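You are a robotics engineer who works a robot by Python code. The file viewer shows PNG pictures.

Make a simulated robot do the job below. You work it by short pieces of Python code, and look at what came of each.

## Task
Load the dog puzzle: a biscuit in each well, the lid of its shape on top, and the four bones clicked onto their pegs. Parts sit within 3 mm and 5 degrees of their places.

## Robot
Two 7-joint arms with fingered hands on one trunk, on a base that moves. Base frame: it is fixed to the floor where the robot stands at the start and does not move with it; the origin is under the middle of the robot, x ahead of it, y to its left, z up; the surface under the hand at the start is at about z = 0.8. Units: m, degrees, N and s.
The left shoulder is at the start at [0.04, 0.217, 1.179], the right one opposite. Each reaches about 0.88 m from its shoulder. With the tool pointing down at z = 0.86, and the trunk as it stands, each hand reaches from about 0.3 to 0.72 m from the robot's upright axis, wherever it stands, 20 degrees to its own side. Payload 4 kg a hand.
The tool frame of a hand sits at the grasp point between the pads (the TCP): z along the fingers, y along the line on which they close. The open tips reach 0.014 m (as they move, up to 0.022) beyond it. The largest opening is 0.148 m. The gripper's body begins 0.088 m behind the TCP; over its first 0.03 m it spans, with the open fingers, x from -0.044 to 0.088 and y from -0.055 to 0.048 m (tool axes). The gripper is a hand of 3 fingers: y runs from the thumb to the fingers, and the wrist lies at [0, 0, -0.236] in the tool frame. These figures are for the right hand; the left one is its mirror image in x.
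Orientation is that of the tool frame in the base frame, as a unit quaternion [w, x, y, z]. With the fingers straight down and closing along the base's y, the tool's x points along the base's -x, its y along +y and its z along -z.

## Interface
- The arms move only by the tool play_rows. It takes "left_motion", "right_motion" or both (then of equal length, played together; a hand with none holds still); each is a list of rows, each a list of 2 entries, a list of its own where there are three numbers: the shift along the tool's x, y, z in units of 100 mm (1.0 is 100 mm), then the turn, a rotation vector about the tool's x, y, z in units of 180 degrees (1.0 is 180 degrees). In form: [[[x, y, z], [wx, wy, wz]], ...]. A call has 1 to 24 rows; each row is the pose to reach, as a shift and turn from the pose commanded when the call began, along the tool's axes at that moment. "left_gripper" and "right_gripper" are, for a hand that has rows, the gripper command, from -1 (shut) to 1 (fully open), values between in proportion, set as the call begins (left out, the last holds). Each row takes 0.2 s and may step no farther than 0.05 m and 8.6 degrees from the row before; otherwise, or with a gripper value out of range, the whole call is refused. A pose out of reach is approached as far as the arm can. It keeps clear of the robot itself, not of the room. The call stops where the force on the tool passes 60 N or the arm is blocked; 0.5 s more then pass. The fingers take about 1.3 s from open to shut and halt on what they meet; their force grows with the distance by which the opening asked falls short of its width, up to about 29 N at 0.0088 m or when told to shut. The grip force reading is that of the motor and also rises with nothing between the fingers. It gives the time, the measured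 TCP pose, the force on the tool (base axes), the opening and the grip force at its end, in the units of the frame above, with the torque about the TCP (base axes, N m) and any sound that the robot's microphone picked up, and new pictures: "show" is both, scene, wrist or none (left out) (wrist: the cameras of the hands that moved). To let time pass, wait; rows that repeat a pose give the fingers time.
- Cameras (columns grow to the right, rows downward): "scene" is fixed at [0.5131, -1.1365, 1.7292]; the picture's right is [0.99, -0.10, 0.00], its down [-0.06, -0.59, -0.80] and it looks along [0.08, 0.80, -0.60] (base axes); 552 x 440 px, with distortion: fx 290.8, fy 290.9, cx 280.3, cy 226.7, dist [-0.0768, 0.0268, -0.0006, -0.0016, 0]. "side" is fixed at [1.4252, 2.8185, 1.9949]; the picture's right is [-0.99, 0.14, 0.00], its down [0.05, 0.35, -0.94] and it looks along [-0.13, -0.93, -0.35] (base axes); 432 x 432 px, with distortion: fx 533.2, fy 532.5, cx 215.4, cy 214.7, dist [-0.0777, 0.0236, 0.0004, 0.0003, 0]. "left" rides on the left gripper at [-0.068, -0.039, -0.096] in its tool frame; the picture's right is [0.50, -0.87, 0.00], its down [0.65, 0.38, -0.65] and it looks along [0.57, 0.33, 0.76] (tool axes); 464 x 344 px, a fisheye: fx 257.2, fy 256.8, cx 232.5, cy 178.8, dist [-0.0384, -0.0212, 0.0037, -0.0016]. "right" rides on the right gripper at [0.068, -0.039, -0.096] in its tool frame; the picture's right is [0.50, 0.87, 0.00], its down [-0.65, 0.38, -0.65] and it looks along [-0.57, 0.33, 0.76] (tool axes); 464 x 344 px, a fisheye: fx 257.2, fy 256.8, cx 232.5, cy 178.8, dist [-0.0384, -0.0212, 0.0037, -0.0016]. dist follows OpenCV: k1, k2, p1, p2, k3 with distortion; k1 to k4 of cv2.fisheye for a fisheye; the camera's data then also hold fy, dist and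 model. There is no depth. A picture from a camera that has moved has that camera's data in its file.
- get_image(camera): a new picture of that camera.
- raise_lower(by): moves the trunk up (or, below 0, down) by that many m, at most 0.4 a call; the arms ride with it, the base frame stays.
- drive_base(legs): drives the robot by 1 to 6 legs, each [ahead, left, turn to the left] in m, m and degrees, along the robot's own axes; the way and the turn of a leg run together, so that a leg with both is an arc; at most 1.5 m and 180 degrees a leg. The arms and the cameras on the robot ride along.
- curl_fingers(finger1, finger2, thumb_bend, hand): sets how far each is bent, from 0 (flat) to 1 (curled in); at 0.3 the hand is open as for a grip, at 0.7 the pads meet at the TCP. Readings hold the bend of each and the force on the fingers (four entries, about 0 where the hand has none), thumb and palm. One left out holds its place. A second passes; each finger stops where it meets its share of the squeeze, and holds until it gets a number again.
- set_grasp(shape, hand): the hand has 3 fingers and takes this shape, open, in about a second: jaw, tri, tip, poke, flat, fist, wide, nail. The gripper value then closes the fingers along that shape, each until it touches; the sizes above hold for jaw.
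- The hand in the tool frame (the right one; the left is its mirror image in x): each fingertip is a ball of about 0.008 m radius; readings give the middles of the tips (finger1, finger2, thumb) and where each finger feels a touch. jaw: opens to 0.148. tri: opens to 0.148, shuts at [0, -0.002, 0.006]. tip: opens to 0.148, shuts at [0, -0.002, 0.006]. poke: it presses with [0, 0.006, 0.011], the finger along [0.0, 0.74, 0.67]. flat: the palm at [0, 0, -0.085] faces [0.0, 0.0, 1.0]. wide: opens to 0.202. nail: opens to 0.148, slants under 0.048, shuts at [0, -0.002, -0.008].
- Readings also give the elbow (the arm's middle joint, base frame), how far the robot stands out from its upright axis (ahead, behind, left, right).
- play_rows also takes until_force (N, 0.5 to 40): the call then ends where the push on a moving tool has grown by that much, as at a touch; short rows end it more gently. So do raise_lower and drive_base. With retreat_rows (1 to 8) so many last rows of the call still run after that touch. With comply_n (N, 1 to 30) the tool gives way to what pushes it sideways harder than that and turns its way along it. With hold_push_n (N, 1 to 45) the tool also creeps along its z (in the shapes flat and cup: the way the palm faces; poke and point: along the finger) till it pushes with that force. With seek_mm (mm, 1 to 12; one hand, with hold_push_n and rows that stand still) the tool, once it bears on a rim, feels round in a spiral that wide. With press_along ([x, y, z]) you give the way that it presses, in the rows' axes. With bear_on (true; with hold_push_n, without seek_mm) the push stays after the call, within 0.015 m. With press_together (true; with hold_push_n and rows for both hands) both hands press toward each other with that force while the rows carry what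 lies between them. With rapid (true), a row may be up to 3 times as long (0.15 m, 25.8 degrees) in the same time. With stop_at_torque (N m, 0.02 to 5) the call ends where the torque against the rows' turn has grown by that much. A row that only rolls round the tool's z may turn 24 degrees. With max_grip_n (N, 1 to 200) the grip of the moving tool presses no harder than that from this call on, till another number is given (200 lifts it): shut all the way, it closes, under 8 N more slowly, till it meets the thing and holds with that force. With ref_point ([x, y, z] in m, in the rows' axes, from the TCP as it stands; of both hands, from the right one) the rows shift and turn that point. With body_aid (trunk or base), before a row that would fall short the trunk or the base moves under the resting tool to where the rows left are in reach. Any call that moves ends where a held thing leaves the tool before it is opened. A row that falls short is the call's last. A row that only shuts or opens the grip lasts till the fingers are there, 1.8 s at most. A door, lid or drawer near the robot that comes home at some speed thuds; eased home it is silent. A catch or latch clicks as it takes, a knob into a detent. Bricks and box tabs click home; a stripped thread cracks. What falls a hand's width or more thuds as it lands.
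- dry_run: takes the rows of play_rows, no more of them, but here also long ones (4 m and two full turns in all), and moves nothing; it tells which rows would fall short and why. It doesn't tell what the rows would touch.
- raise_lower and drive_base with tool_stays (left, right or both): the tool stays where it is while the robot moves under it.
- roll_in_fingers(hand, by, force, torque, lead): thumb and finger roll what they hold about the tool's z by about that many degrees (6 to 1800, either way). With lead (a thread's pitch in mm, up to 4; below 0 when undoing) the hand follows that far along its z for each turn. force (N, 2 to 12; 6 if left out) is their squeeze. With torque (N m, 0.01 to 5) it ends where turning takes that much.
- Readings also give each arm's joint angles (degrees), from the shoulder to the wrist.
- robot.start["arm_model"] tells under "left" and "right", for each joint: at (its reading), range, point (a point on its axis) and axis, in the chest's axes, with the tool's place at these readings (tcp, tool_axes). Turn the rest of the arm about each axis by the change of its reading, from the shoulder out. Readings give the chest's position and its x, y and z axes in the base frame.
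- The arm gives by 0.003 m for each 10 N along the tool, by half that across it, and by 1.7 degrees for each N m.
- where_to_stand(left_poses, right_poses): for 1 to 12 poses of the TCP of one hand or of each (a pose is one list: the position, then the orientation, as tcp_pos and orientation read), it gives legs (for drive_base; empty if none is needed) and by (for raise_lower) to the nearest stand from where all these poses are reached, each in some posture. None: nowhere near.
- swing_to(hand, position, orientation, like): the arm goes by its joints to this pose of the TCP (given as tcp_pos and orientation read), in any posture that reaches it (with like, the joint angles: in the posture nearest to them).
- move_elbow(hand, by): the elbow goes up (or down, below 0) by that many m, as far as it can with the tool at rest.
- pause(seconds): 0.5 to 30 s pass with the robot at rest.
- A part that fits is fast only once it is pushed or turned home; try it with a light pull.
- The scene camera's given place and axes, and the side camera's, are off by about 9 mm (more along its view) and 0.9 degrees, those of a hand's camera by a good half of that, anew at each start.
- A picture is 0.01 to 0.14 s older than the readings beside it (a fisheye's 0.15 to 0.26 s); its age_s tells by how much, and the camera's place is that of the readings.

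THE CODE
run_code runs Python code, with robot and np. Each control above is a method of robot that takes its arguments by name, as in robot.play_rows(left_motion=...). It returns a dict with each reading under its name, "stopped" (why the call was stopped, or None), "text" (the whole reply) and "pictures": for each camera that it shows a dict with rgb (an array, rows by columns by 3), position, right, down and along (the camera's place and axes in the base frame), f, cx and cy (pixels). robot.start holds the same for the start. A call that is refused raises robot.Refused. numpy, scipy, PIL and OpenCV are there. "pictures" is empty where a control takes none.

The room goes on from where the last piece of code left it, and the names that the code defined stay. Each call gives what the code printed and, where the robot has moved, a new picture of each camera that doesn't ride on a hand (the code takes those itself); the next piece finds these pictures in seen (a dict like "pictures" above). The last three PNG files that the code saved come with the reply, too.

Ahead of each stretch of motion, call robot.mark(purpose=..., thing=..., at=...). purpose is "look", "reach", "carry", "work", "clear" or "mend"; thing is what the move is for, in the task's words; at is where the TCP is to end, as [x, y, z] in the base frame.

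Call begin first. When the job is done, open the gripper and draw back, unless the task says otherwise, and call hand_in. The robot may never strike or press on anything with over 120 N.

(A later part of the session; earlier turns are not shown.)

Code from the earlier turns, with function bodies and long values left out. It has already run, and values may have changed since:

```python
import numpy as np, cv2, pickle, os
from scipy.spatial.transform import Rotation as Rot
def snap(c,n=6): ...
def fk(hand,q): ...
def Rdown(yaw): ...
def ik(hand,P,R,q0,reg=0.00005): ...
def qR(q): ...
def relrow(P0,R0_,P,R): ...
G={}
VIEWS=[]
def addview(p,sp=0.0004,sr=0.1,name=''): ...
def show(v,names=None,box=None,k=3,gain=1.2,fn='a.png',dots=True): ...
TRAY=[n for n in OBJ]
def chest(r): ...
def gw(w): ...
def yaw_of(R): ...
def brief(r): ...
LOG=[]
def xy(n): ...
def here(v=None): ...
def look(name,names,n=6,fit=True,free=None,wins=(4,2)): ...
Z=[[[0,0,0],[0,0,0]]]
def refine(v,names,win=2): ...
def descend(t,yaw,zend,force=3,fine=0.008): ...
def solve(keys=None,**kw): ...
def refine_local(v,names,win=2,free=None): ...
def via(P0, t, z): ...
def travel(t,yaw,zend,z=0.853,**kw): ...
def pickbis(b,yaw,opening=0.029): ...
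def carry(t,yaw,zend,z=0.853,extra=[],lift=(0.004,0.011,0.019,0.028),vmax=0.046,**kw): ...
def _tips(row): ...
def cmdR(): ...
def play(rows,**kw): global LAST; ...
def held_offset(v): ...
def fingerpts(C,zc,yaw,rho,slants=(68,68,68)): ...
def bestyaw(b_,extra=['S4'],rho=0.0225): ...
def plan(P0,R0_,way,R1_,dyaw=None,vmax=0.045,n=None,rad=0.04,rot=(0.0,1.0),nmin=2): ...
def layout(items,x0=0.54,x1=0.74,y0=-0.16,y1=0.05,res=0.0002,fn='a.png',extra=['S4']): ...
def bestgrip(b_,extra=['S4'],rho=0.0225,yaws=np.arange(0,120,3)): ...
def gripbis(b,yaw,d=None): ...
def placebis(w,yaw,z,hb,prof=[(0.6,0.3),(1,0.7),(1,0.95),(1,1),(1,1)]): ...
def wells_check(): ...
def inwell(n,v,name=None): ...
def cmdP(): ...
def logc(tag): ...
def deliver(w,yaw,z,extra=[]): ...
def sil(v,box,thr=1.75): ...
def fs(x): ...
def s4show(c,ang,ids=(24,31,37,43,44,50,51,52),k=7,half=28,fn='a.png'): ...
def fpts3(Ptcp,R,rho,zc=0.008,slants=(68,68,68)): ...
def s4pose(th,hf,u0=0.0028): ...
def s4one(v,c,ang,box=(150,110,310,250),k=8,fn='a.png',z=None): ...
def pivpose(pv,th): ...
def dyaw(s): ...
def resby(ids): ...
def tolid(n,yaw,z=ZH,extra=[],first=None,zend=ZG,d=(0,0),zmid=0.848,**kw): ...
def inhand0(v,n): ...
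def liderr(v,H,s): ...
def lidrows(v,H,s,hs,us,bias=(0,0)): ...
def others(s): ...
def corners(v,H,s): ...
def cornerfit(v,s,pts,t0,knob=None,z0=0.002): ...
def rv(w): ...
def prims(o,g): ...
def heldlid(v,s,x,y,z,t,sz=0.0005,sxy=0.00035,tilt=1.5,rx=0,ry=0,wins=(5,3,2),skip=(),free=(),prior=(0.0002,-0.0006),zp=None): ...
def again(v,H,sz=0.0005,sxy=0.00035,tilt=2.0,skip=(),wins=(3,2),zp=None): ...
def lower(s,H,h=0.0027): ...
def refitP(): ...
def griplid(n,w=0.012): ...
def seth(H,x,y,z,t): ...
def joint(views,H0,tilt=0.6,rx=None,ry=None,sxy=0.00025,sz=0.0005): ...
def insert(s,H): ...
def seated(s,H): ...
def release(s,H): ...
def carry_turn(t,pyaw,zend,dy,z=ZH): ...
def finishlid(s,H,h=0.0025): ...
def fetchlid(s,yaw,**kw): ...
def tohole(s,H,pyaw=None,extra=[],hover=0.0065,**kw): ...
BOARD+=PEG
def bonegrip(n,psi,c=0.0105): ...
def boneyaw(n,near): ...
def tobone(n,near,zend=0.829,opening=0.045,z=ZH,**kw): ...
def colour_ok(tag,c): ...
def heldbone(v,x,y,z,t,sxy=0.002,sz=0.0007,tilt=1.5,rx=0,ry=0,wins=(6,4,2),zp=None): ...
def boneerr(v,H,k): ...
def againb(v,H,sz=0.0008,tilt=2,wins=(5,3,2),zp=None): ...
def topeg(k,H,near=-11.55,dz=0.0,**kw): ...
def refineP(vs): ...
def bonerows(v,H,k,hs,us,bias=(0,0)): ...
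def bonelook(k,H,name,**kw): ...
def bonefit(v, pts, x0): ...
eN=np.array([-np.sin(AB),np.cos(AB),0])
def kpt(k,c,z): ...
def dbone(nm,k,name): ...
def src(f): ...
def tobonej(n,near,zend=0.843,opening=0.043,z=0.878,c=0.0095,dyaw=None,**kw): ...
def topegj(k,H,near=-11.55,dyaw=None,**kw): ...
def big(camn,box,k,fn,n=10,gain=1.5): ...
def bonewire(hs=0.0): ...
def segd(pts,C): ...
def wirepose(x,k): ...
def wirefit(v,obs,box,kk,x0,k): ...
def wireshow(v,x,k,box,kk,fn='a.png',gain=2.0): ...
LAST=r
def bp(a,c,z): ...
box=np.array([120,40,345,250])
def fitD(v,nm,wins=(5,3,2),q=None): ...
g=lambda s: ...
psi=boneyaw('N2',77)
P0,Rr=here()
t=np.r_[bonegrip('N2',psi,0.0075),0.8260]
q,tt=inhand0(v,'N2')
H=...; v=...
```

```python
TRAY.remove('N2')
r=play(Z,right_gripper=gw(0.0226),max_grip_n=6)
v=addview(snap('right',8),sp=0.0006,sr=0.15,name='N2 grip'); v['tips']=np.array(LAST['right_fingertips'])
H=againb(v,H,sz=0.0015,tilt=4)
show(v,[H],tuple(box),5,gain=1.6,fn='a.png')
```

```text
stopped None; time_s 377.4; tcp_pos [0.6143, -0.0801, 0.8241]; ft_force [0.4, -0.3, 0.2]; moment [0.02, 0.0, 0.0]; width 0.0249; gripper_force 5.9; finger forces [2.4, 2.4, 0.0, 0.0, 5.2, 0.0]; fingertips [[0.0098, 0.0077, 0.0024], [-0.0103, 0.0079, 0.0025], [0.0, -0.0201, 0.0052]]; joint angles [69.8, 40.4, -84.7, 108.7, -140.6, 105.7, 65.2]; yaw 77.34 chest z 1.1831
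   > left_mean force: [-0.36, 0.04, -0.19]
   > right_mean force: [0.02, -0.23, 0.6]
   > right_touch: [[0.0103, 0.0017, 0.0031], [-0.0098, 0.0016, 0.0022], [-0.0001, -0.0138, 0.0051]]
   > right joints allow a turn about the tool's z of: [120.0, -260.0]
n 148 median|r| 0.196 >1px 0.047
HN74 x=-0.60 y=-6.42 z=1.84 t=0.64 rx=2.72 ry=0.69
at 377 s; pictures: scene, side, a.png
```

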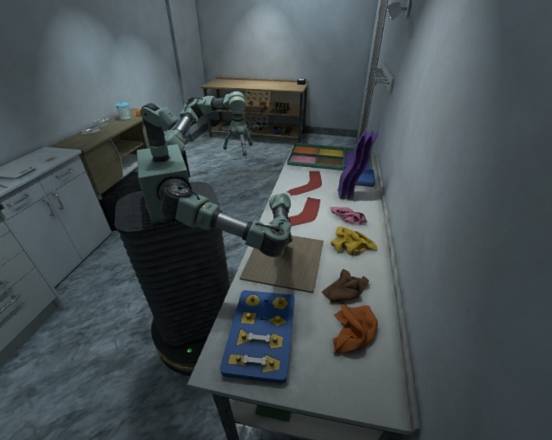

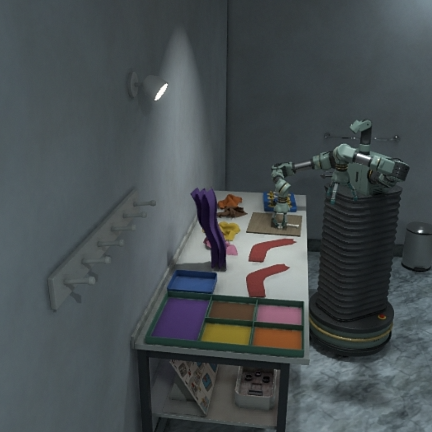

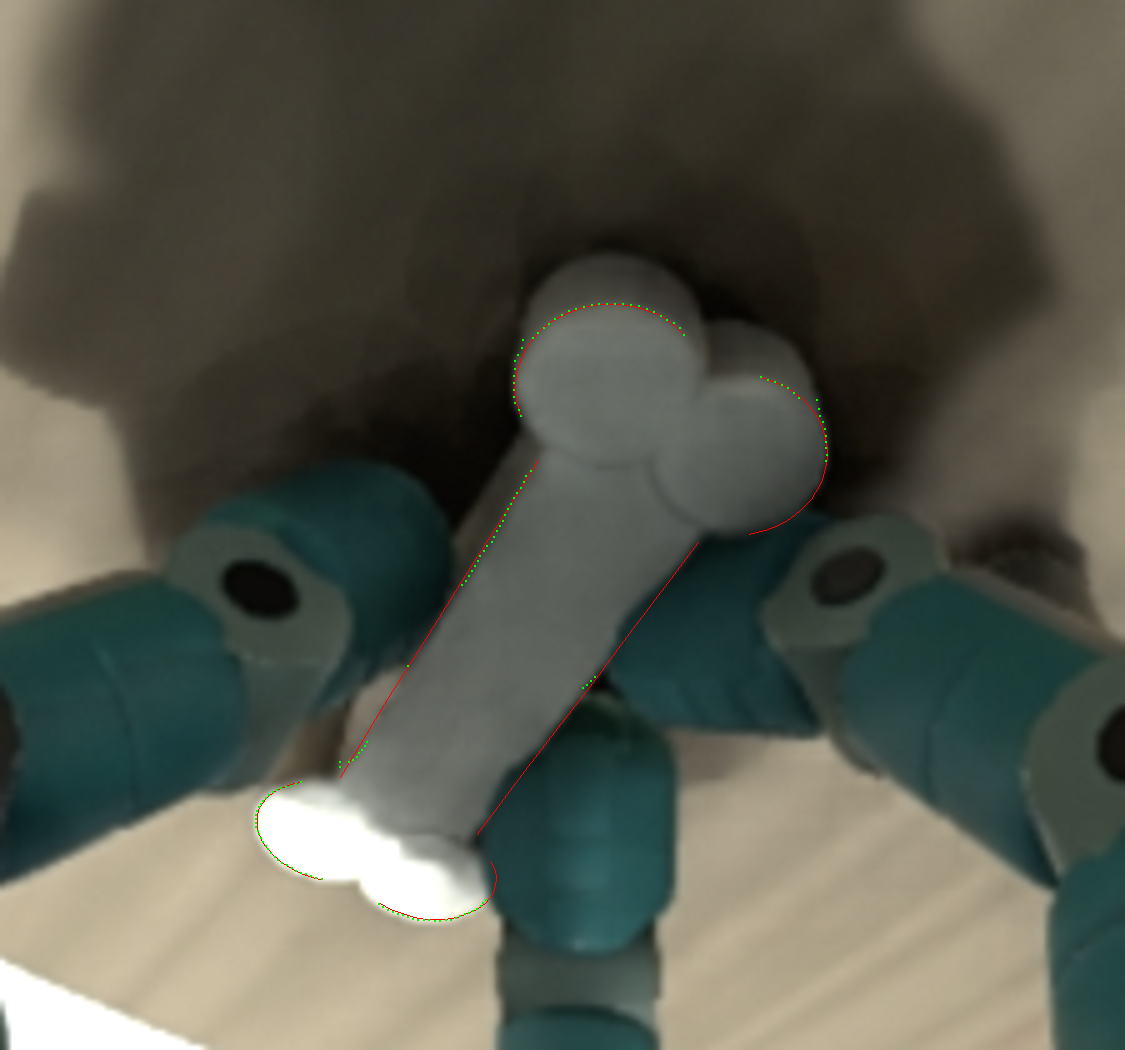

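```python
r=robot.pause(seconds=2.5); LAST=r; brief(r)
v=addview(snap('right',8),sp=0.0006,sr=0.15,name='N2 grip wait'); v['tips']=np.array(LAST['right_fingertips'])
H=againb(v,H,sz=0.0015,tilt=4)
show(v,[H],tuple(box),5,gain=1.6,fn='a.png')
```

```text
stopped None; time_s 379.9; tcp_pos [0.6142, -0.08, 0.8245]; ft_force [0.5, 1.1, 2.5]; moment [-0.01, -0.09, 0.03]; width 0.0231; gripper_force 2.3; finger forces [1.3, 1.5, 0.0, 0.0, 4.0, 0.0]; fingertips [[0.0122, 0.0092, 0.0046], [-0.0124, 0.0094, 0.0046], [0.0008, -0.0199, 0.0053]]; joint angles [69.8, 40.4, -84.7, 108.7, -140.6, 105.7, 65.2]; yaw 77.34 chest z 1.1831
   > left_mean force: [0.06, -0.05, 0.0]
   > right_mean force: [-0.06, -0.02, 1.32]
   > right_touch: [[0.0123, 0.0021, 0.0039], [-0.012, 0.0023, 0.0039], [-0.0002, -0.0164, 0.0078]]
n 144 median|r| 0.218 >1px 0.021
HN75 x=-0.62 y=-5.96 z=1.24 t=0.52 rx=1.41 ry=0.75
at 380 s; pictures: scene, side, a.png
```

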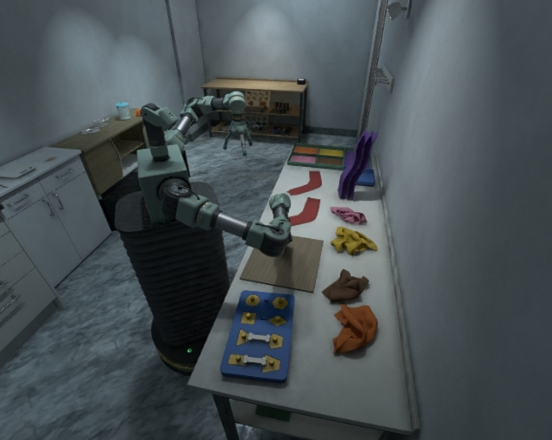

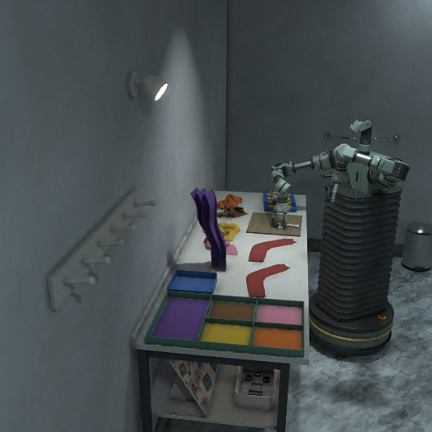

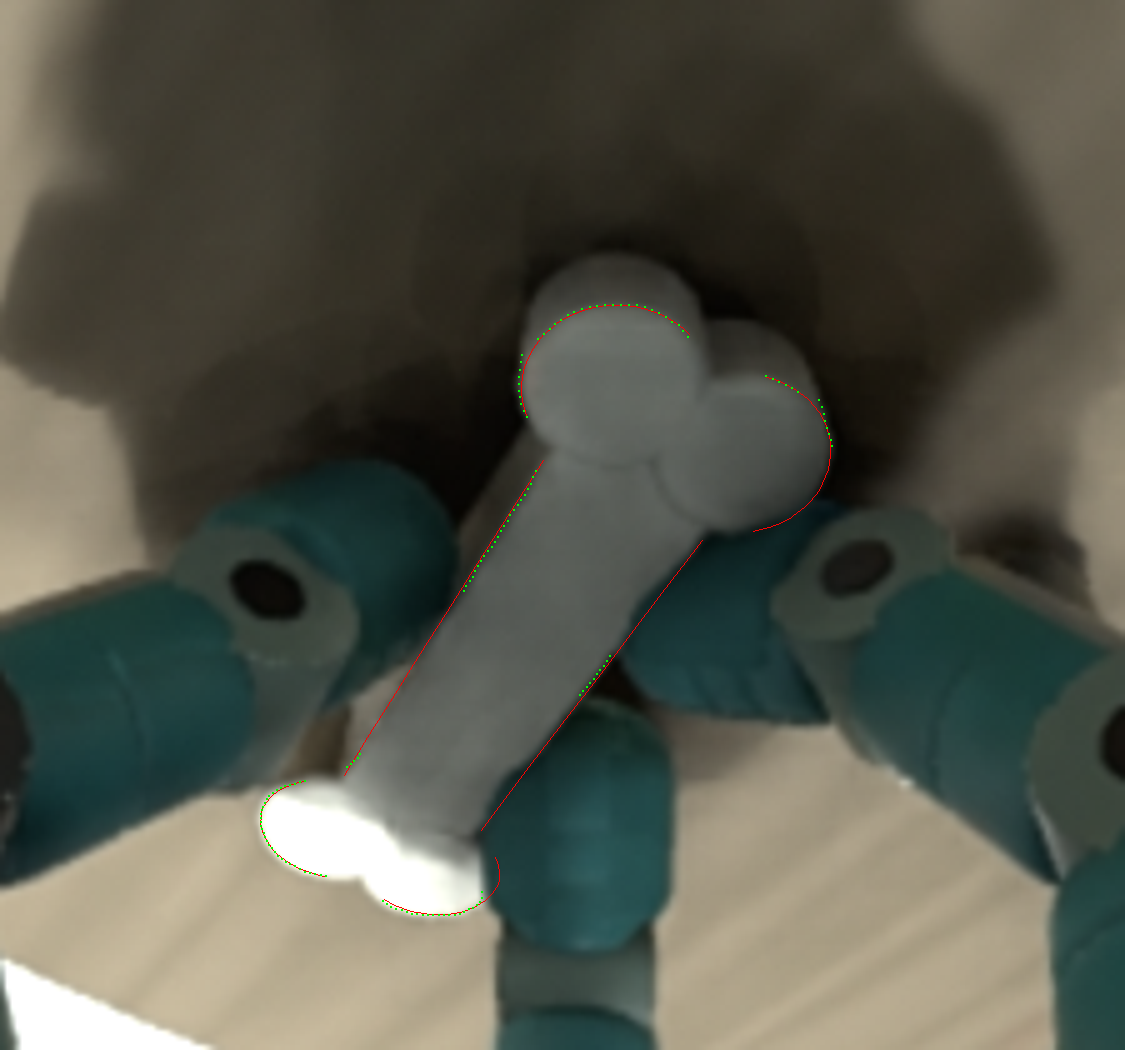

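```python
G[H+'.z']-=0.0007
H=topegj('K1',H)
```

```text
stopped None; time_s 385.2; tcp_pos [0.5194, -0.4878, 0.8552]; ft_force [0.3, -0.4, -0.2]; moment [0.02, 0.02, -0.01]; width 0.0233; gripper_force 2.3; finger forces [1.0, 1.0, 0.0, 0.0, 1.9, 0.1]; fingertips [[0.0132, 0.0089, 0.006], [-0.0141, 0.0087, 0.0051], [0.0008, -0.0199, 0.0053]]; joint angles [55.4, 104.3, -82.8, 117.9, -116.2, 73.7, 114.5]; yaw -11.59 chest z 1.1828
   > right_touch: [[0.0127, 0.0017, 0.0052], [-0.0144, 0.0015, 0.005], [0.0001, -0.0137, 0.0057]]
   > right joints allow a turn about the tool's z of: [60.0, -290.0]
n 812 median|r| 0.238 >1px 0.041
hover actual - commanded mm [-0.  -0.8 -0.9] reading - commanded [-0.7 -0.2  0.1]
n 132 median|r| 0.19 >1px 0.038
HN76 x=-0.36 y=-5.49 z=-0.81 t=0.94 rx=-2.92 ry=-0.22
bone error along/across mm [2.37 0.34] deg 0.82 bottom over board 11.7 lean along/across [-0.4  2.9]
at 385 s; pictures: scene, side, a.png, b.png
```

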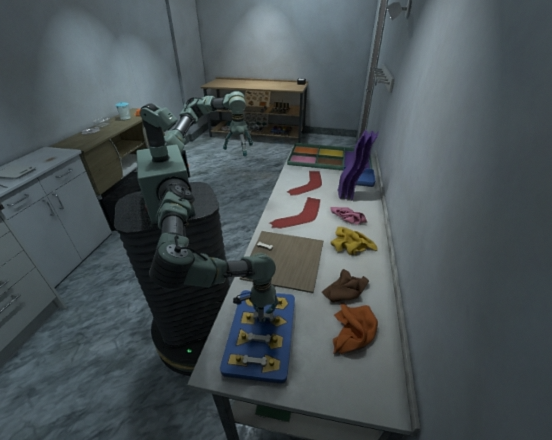

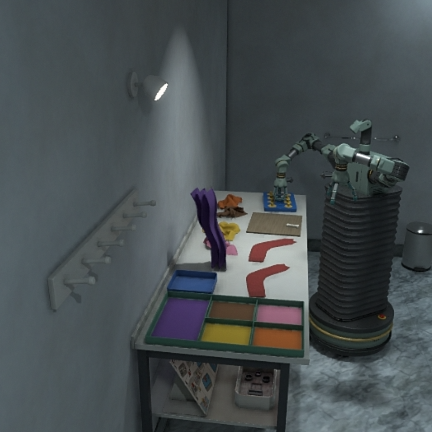

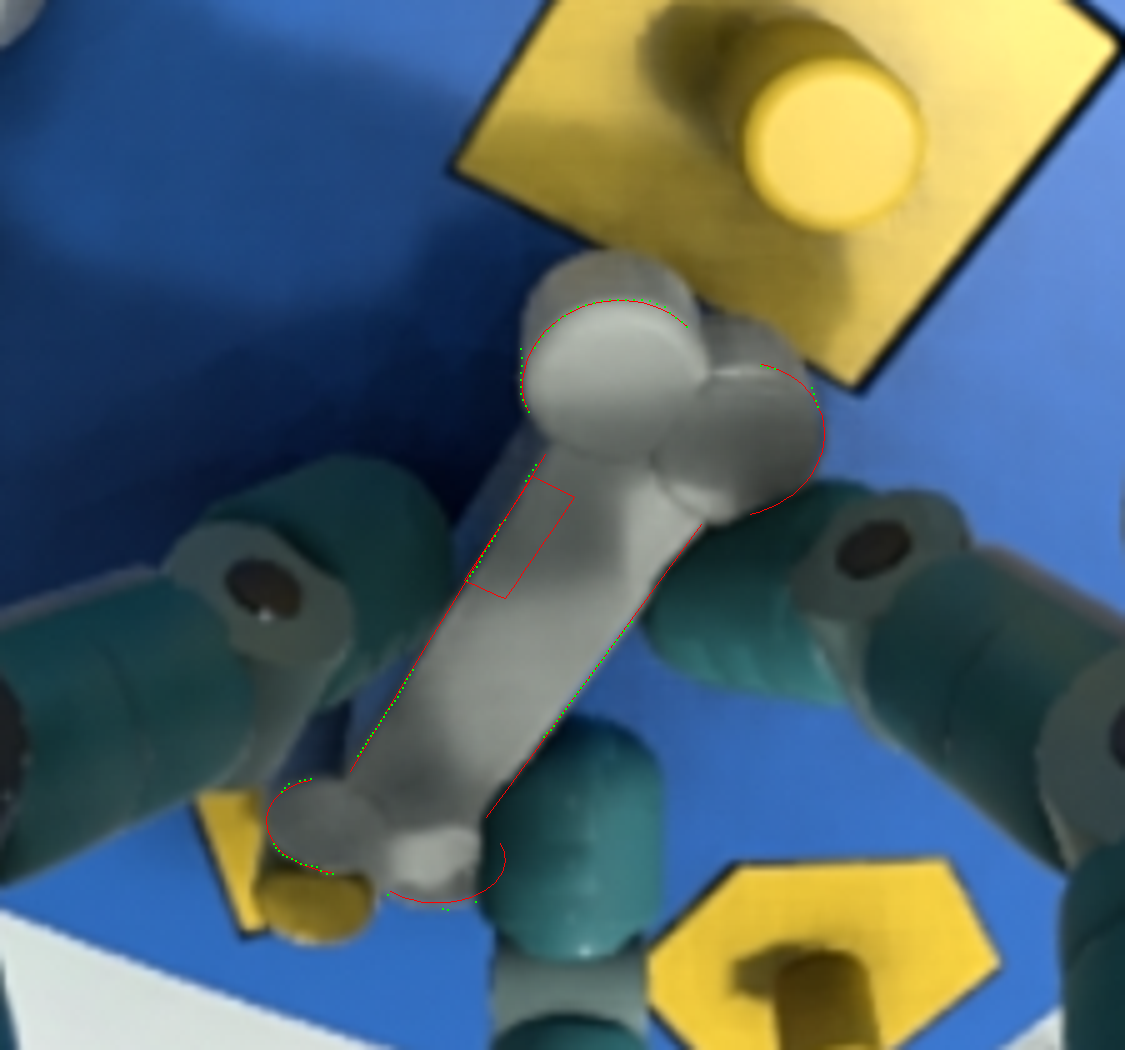

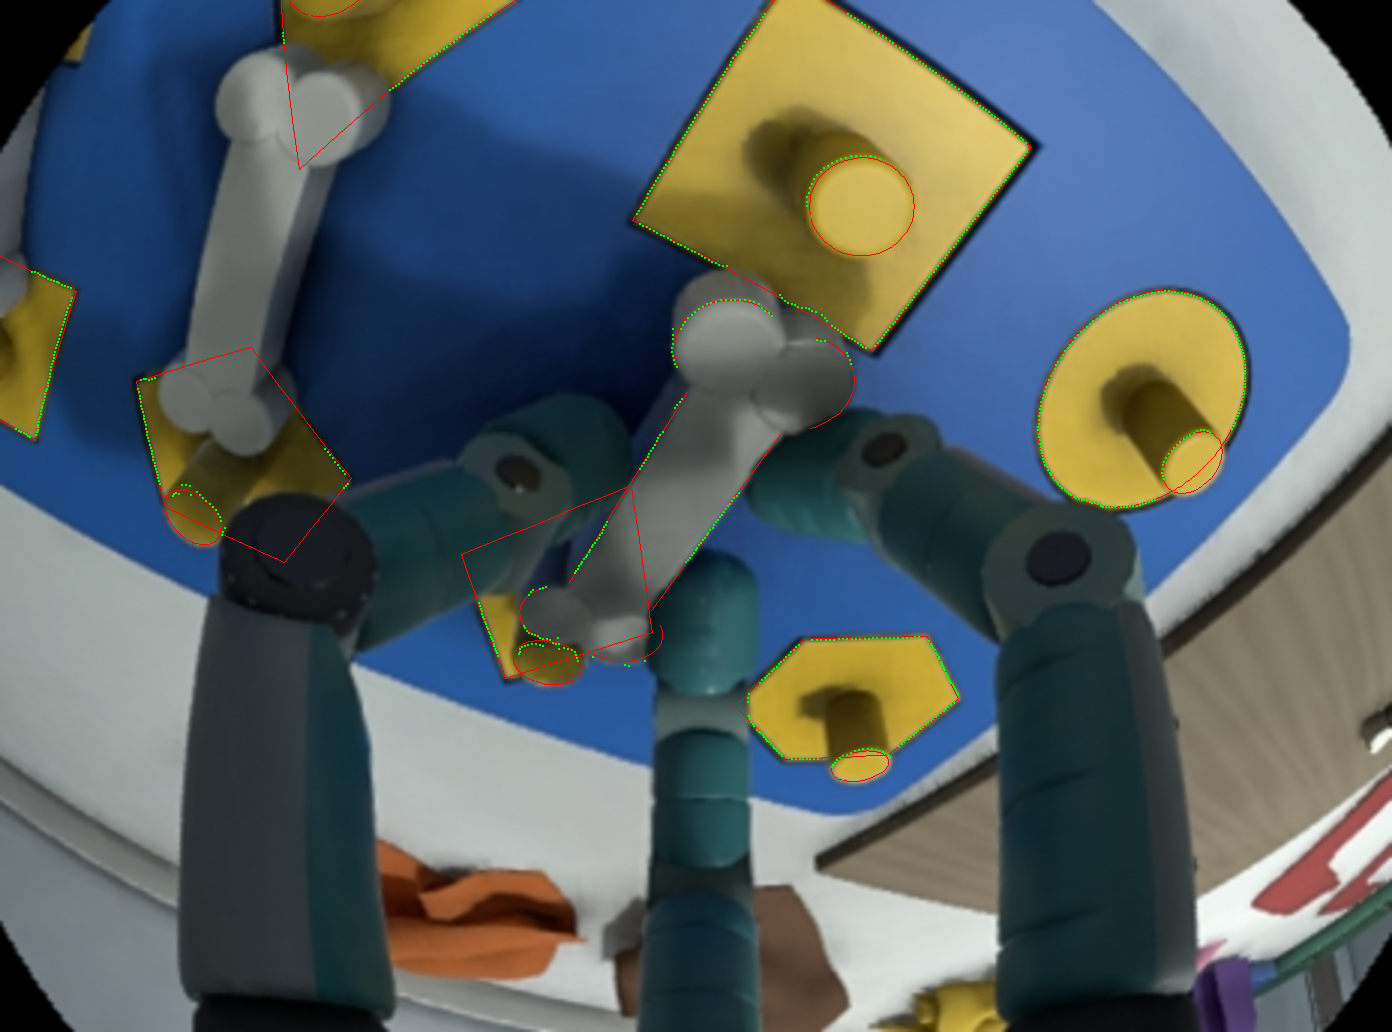

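```python
v=VIEWS[-1]
robot.mark(purpose='carry',thing='bone',at=[float(a) for a in kpt('K1',0.0055,0.843)])
r=play(bonerows(v,H,'K1',[0.011,0.0105],[0.7,1.0]))
H=bonelook('K1',H,'low',sz=0.001,tilt=4); v=VIEWS[-1]
show(v,[H,'K1'],tuple(box),5,gain=1.6,fn='a.png')
```

```text
bone error along/across mm [2.37 0.34] deg 0.82 bottom over board 11.7 lean along/across [-0.4  2.9]
stopped None; time_s 385.9; tcp_pos [0.5174, -0.489, 0.8539]; ft_force [-0.5, 0.8, 0.5]; moment [0.02, -0.04, 0.0]; width 0.0216; gripper_force 0.5; finger forces [0.9, 0.7, 0.0, 0.0, 1.7, 0.0]; fingertips [[0.0132, 0.0089, 0.006], [-0.0141, 0.0087, 0.0051], [0.0008, -0.0199, 0.0053]]; joint angles [56.0, 105.1, -84.1, 117.0, -112.8, 71.3, 113.4]; yaw -12.52 chest z 1.1828
   > right_touch: [[0.0135, 0.0016, 0.0045], [-0.0134, 0.002, 0.0053], [-0.0005, -0.0135, 0.0061]]
   > right joints allow a turn about the tool's z of: [60.0, -290.0]
n 793 median|r| 0.206 >1px 0.037
n 128 median|r| 0.175 >1px 0.055
HN77 x=-0.15 y=-5.61 z=-1.20 t=0.80 rx=-1.62 ry=0.09
bone error along/across mm [-0.34  1.64] deg 0.07 bottom over board 10.7 lean along/across [ 0.1 -0.4]
[ 0.51750512 -0.4872484   0.85381897]
at 386 s; pictures: scene, side, a.png
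```

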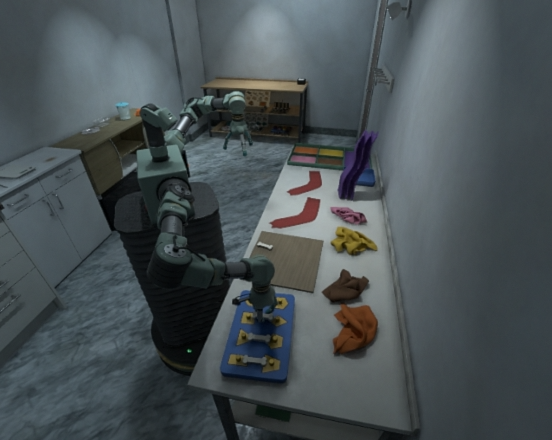

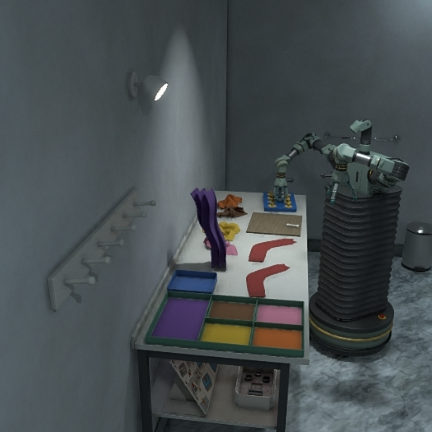

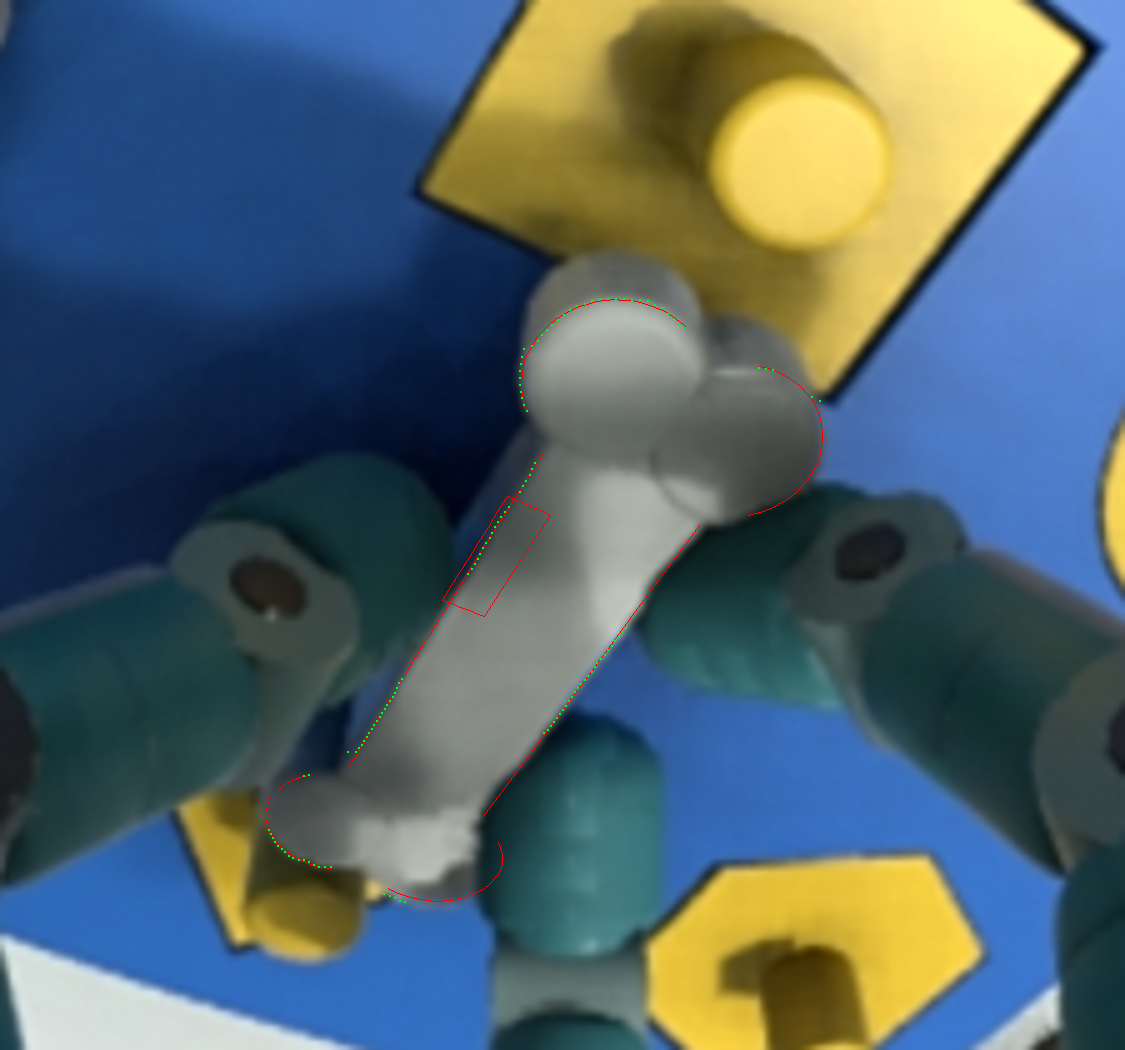

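```python
r=play(bonerows(v,H,'K1',[0.0103,0.0097,0.0086,0.007,0.005,0.003],[1,1,1,1,1,1],bias=-0.0002*eN[:2]),until_force=2.5)
H=bonelook('K1',H,'on',sz=0.0015,tilt=4); v=VIEWS[-1]
show(v,[H,'K1'],tuple(box),5,gain=1.6,fn='a.png')
```

```text
bone error along/across mm [-0.34  1.64] deg 0.07 bottom over board 10.7 lean along/across [ 0.1 -0.4]
stopped None; time_s 387.7; tcp_pos [0.5182, -0.4899, 0.8452]; ft_force [-0.2, 0.4, 0.0]; moment [-0.01, -0.02, 0.0]; width 0.022; gripper_force 0.4; finger forces [1.0, 0.9, 0.1, 0.0, 1.6, 0.1]; fingertips [[0.0141, 0.0111, 0.005], [-0.0138, 0.0096, 0.0048], [0.0008, -0.0199, 0.0053]]; joint angles [55.6, 104.6, -85.1, 116.1, -112.8, 69.7, 113.7]; yaw -12.52 chest z 1.1828
   > right_touch: [[0.0133, 0.003, 0.0047], [-0.0142, 0.0028, 0.0051], [-0.0002, -0.0135, 0.006]]
   > right joints allow a turn about the tool's z of: [60.0, -290.0]
n 817 median|r| 0.244 >1px 0.033
n 136 median|r| 0.142 >1px 0.022
HN78 x=-0.36 y=-5.45 z=-1.12 t=0.64 rx=-2.24 ry=0.60
bone error along/across mm [-0.21 -0.59] deg -0.37 bottom over board 2.9 lean along/across [0.7 0. ]
[ 0.51755348 -0.48959831  0.84592669]
at 388 s; pictures: scene, side, a.png
```

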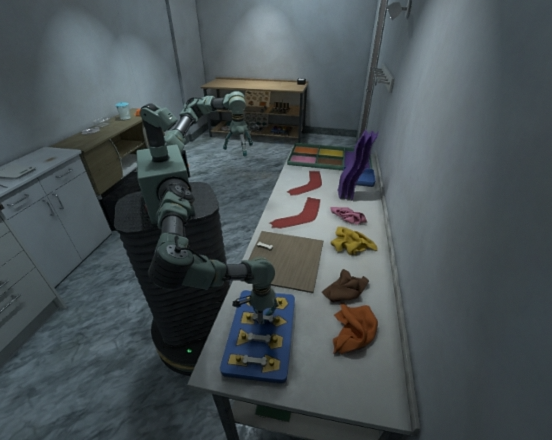

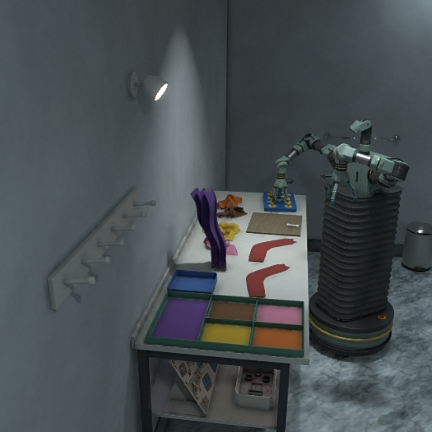

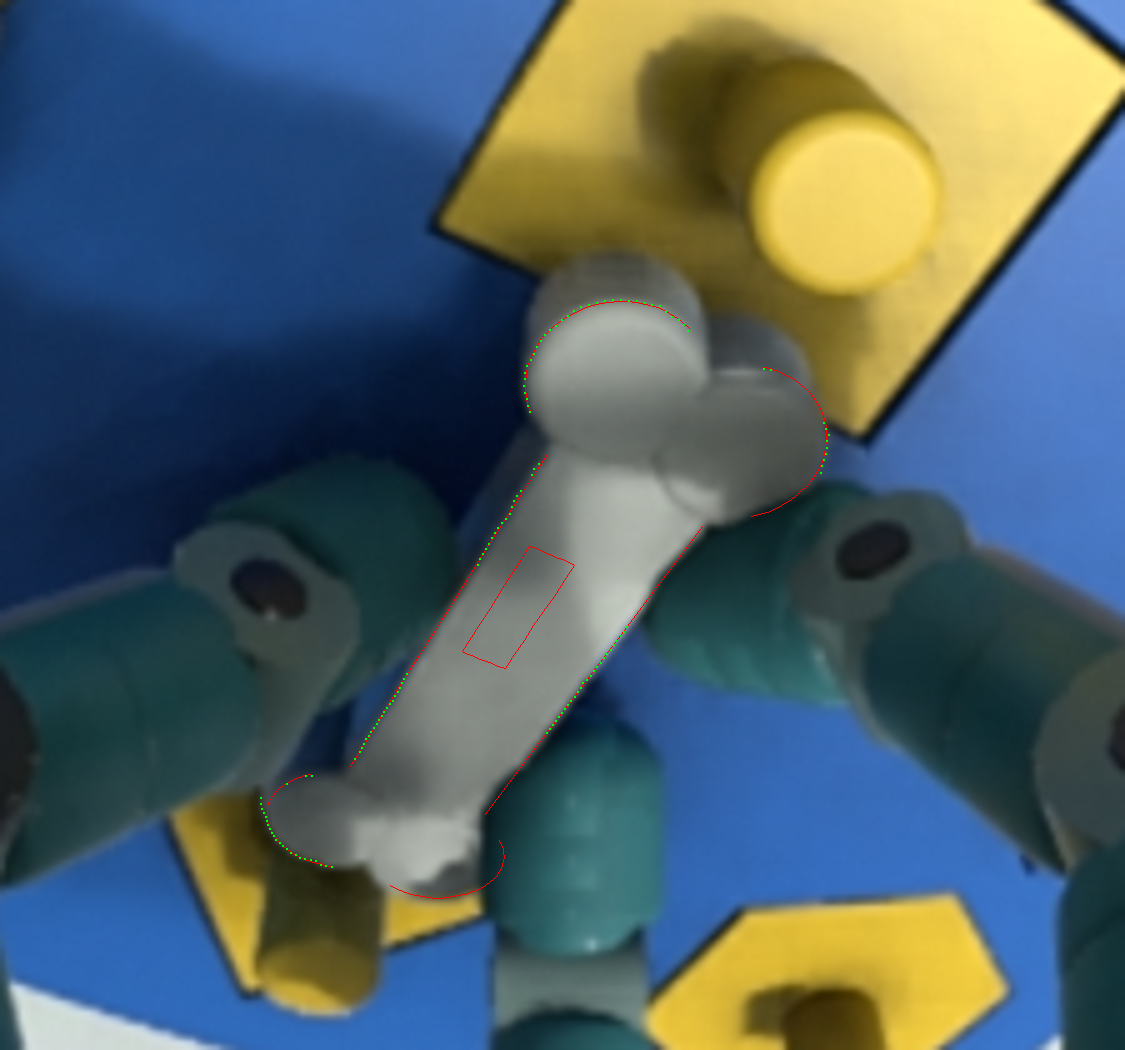

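```python
P0,Rr=here(); y0=yaw_of(Rr)
robot.mark(purpose='work',thing='bone',at=[float(P0[0]),float(P0[1]),0.8425])
def pressrows(shift,n=11):
    P0,Rr=here(); R1=Rdown(yaw_of(Rr)); w=Rot.from_matrix(Rr.T@R1).as_rotvec(); piv=np.array([0,-0.0055,0.005]); rows=[]
    for i in range(1,n+1):
        u=min(i/2,1); R=Rr@rv(w*u); rows.append(relrow(P0,Rr,P0+Rr@piv-R@piv+[0,0,-0.001*i]+shift*u,R))
    return rows
r=play(pressrows(0.0003*eN),max_grip_n=200,until_force=11)
v=look('K1 press',[b for b in BOARD if b!='K1'],wins=(4,2),n=12)
fitD(v,'D1',q=(-0.0004,-0.0055,0.6)); boneerr(v,'D1','K1')
show(v,['D1','K1'],tuple(box),5,gain=1.6,fn='a.png')
```

```text
stopped stopped in row 10 (right hand): the force on the tool changed by as much as was asked; the commanded pose now lies on the row's line, as far along as the tool got; time_s 390.2; tcp_pos [0.5176, -0.4887, 0.8424]; ft_force [-0.4, -0.4, 2.2]; moment [-0.05, 0.0, -0.02]; width 0.022; gripper_force 0.6; finger forces [0.8, 0.8, 0.0, 0.0, 4.6, 0.1]; fingertips [[0.0149, 0.0102, 0.0051], [-0.0144, 0.0107, 0.0047], [0.0008, -0.0199, 0.0053]]; joint angles [54.6, 103.5, -84.2, 117.2, -116.7, 71.8, 116.5]; yaw -12.52 chest z 1.1827
   > right_touch: [[0.0151, 0.0031, 0.0052], [-0.0154, 0.0033, 0.0054], [0.0007, -0.0185, 0.0119]]
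   > right joints allow a turn about the tool's z of: [60.0, -290.0]
   > heard: snap
   > stopped in row 10 (right hand): the force on the tool changed by as much as was asked; the commanded pose now lies on the row's line, as far along as the tool got
n 824 median|r| 0.199 >1px 0.035
n 141 median|r| 0.205 >1px 0.021
(array([-0.00010761, -0.00511513, -0.00053447]), np.float64(0.38306436857798687)) tcp over board 14.6
bone error along/across mm [0.28 0.04] deg -0.61 bottom over board 0.5 lean along/across [-0.6  1.1]
at 390 s; pictures: scene, side, a.png
```

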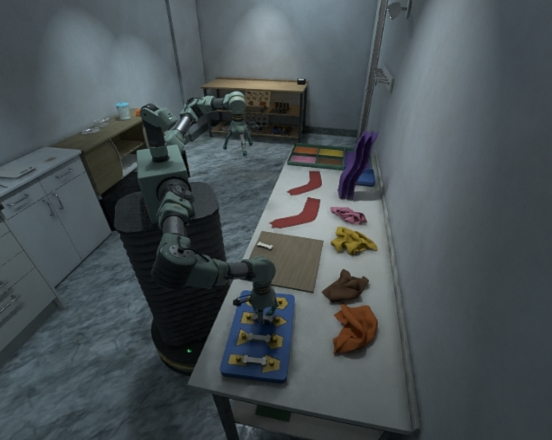

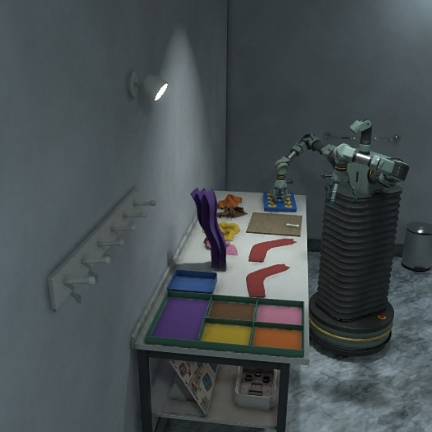

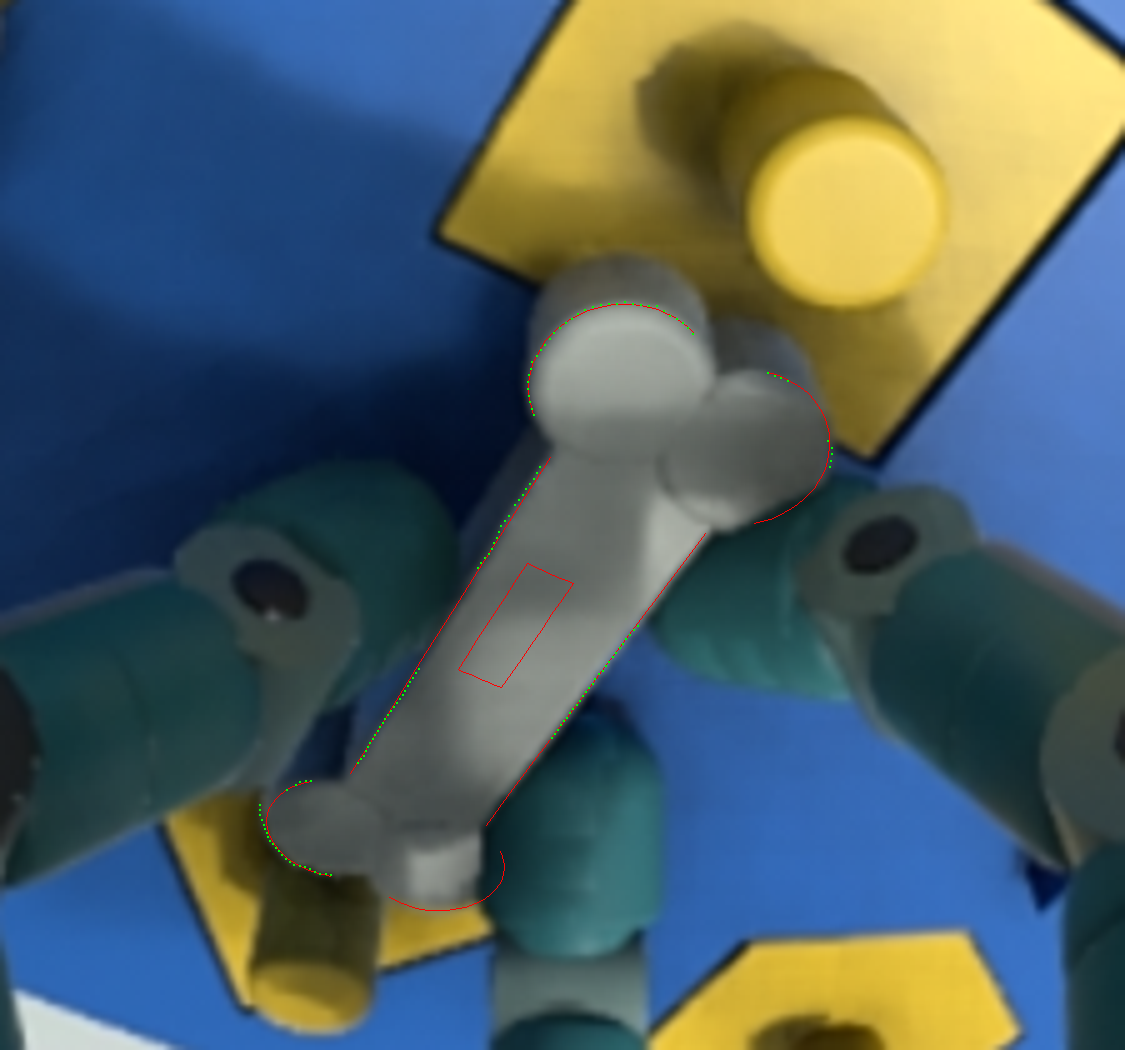

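```python
P0,Rr=here()
robot.mark(purpose='work',thing='bone',at=[float(a) for a in P0+[0,0,0.0035]])
r=play([relrow(P0,Rr,P0+[0,0,z],Rr) for z in (0.0012,0.0024,0.0036,0.0036,0.0036)],until_force=4.5)
v=dbone('D1','K1','pull')
```

```text
stopped None; time_s 391.3; tcp_pos [0.5175, -0.4902, 0.8452]; ft_force [-1.0, 0.6, -2.1]; moment [-0.01, 0.0, 0.0]; width 0.0212; gripper_force 1.0; finger forces [0.8, 0.7, 0.0, 0.1, 0.8, 0.1]; fingertips [[0.0143, 0.0096, 0.0062], [-0.015, 0.0092, 0.0067], [0.0008, -0.0199, 0.0053]]; joint angles [54.6, 103.8, -84.0, 117.2, -116.2, 71.8, 116.0]; yaw -12.40 chest z 1.1828
   > left_mean force: [-0.12, -0.1, 0.15]
   > right_mean force: [0.22, 0.7, -1.51]
   > right_touch: [[0.0154, 0.0026, 0.0063], [-0.0148, 0.0033, 0.0057], [0.0002, -0.0133, 0.0073]]
   > right joints allow a turn about the tool's z of: [60.0, -290.0]
n 826 median|r| 0.219 >1px 0.025
[ 0.51758225 -0.48906122  0.84408792]
bone error along/across mm [ 0.04 -0.08] deg -0.6 bottom over board 0.7 lean along/across [-0.3  1.3]
at 391 s; pictures: scene, side, a.png
```

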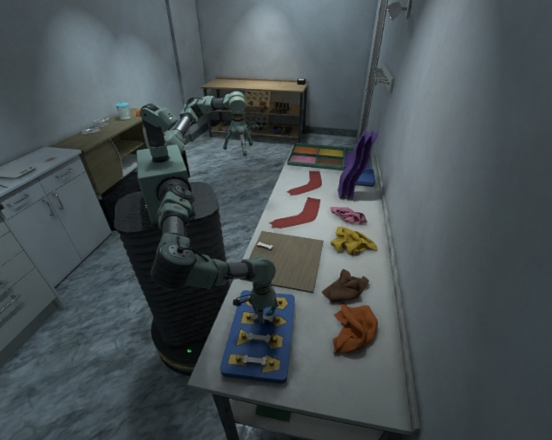

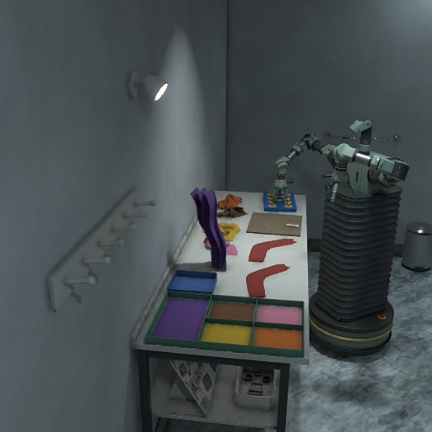

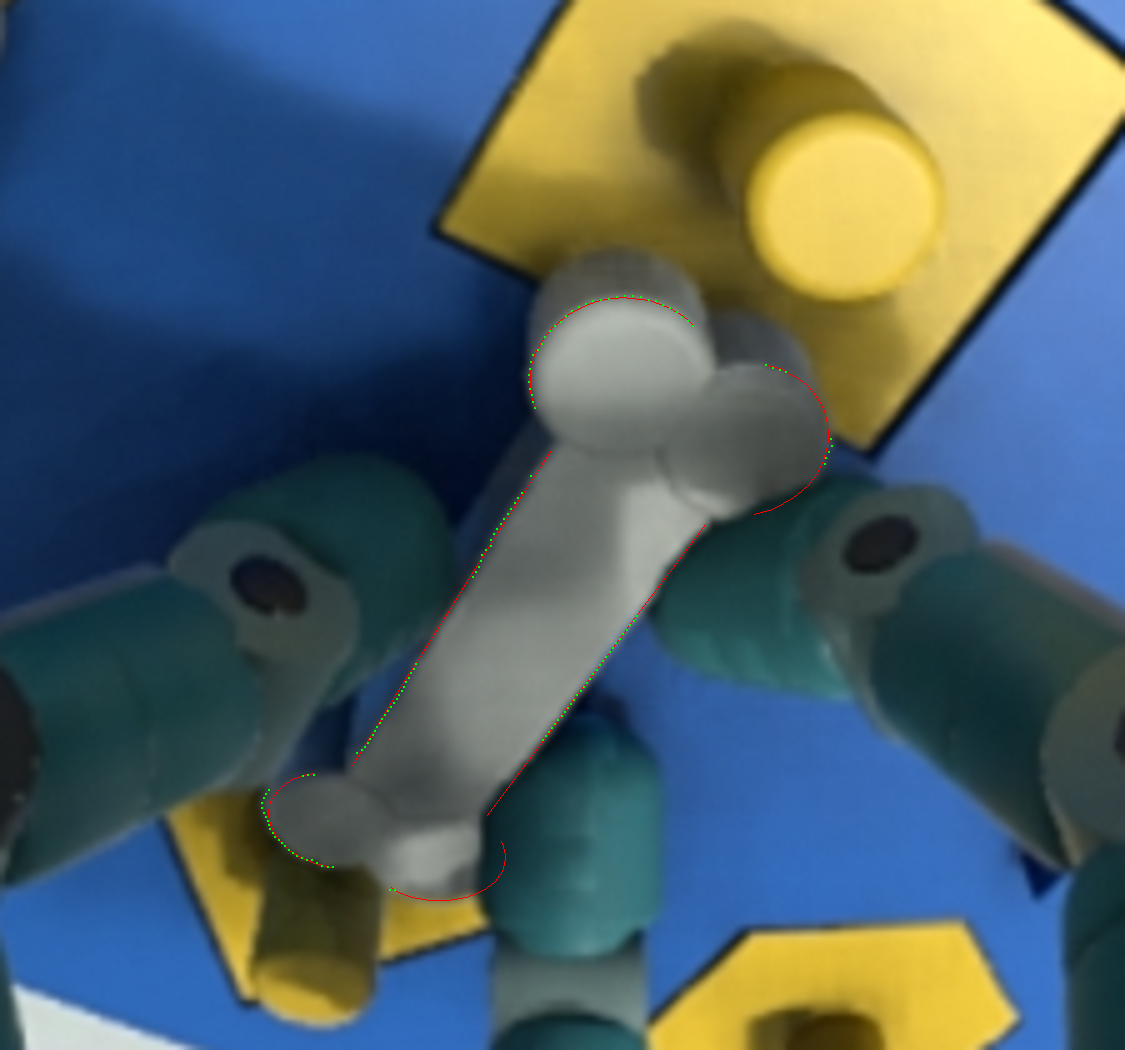

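```python
def rowsto(n,near,zend=0.843,z=0.878,c=0.0095,dyaw=None,extra=[]):
    psi=boneyaw(n,near) if abs(near)<1000 else near-10000; t=bonegrip(n,psi,c); P0,Rr=here(); y=Rr[:,1]*[1,1,0]
    pre=[0.002*y,0.003*y+[0,0,0.004],0.003*y+[0,0,0.013]]
    rows=[relrow(P0,Rr,P0+u,Rr) for u in pre]; P1=P0+pre[-1]
    way=[[P1[0],P1[1],z]]+[np.r_[e,z] for e in extra]+via(extra[-1] if extra else P0,t,z)+[[t[0],t[1],z-0.008],[t[0],t[1],zend]]
    for a,w_ in plan(P1,Rr,way,Rdown(psi),rad=0.02,vmax=0.048,rot=(0.1,0.92),dyaw=dyaw):
        rows.append([list(map(float,np.array(a)+Rr.T@(P1-P0)/0.1)),w_])
    rows.append(rows[-1]); return rows,psi,t
print(xy('N3'),np.degrees(G['N3.t']))
rows,psi,t=rowsto('N3',-29,zend=0.826); print(len(rows),psi); print(robot.dry_run(right_motion=rows)['text'])
rows,psi,t=rowsto('N3',151,zend=0.826,dyaw=163); print(len(rows),psi)
if len(rows)<=24: print(robot.dry_run(right_motion=rows)['text'])
print(robot.start['arm_model']['right'])
```

```text
[ 0.54299672 -0.07509191] 150.8507824972797
18 -29.149217502720262
every row is in reach
right fingertips at the last pose, as now bent (base frame): [[0.54, -0.051, 0.822], [0.566, -0.066, 0.822], [0.538, -0.085, 0.822]]
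32 150.8507824972797
{'at': [-20.97, 128.01, 10.92, 116.31, -82.94, 74.77, 99.57], 'range': [[-66.0, 170.0], [-23.0, 147.0], [-147.0, 147.0], [2.0, 144.0], [-164.0, 164.0], [-164.0, 164.0], [-172.0, 172.0]], 'point': [[0.0353, -0.1446, 0.0012], [0.0353, -0.2147, 0.0013], [0.0592, -0.3009, 0.0645], [0.1442, -0.4987, 0.2058], [0.2318, -0.478, 0.1792], [0.3779, -0.3925, 0.0957], [0.3783, -0.3925, 0.0407]], 'axis': [[0.0, -1.0, 0.0016], [-0.9352, 0.0006, 0.3542], [0.2181, -0.787, 0.5771], [0.0968, 0.6058, 0.7897], [0.7739, 0.4531, -0.4425], [-0.1405, 0.8531, -0.5024], [0.0069, -0.0015, -1.0]], 'slides': [False, False, False, False, False, False, False], 'tcp': [0.3796, -0.3928, -0.14], 'tool_axes': [[-1.0, 0.0, -0.0069], [0.0, 1.0, -0.0015], [0.0069, -0.0015, -1.0]]}
at 391 s; pictures: scene, side
```

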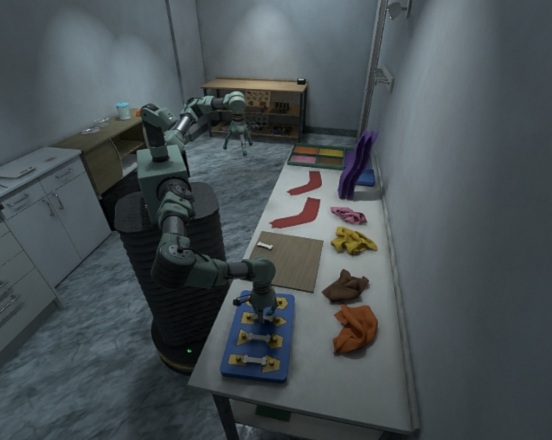

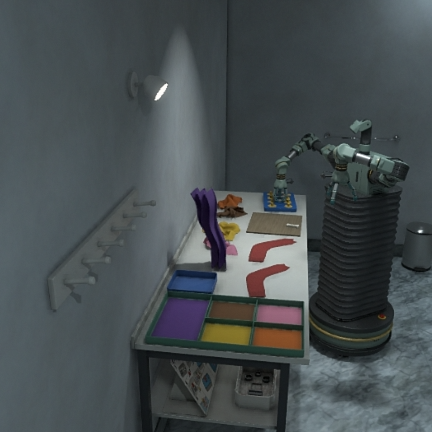

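```python
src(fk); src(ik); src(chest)
for r_ in LOG:
    p=np.array(r_['right_tcp_pos']); y=yaw_of(qR(r_['right_orientation']))
    if r_['right_joint angles'][6]>135: print(r_['time_s'],p,round(y),r_['right_joint angles'],r_['right_elbow'])
```

```text
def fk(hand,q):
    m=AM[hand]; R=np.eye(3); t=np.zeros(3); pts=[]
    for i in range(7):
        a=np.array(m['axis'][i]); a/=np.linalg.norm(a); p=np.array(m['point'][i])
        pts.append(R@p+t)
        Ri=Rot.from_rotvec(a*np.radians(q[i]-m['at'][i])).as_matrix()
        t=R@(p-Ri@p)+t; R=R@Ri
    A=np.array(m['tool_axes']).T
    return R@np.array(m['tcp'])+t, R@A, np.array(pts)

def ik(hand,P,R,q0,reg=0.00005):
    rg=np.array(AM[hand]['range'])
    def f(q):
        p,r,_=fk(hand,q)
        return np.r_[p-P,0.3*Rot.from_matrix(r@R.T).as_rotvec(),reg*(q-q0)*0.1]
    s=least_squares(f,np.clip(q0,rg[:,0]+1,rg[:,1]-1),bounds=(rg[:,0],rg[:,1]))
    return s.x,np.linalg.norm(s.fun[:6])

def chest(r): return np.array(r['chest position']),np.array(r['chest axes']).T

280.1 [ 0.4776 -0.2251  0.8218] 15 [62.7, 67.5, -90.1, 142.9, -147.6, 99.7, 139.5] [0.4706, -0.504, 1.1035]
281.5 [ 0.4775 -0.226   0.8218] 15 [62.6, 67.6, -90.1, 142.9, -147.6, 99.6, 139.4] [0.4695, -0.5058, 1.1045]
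at 391 s; pictures: none, as the robot has not moved
```

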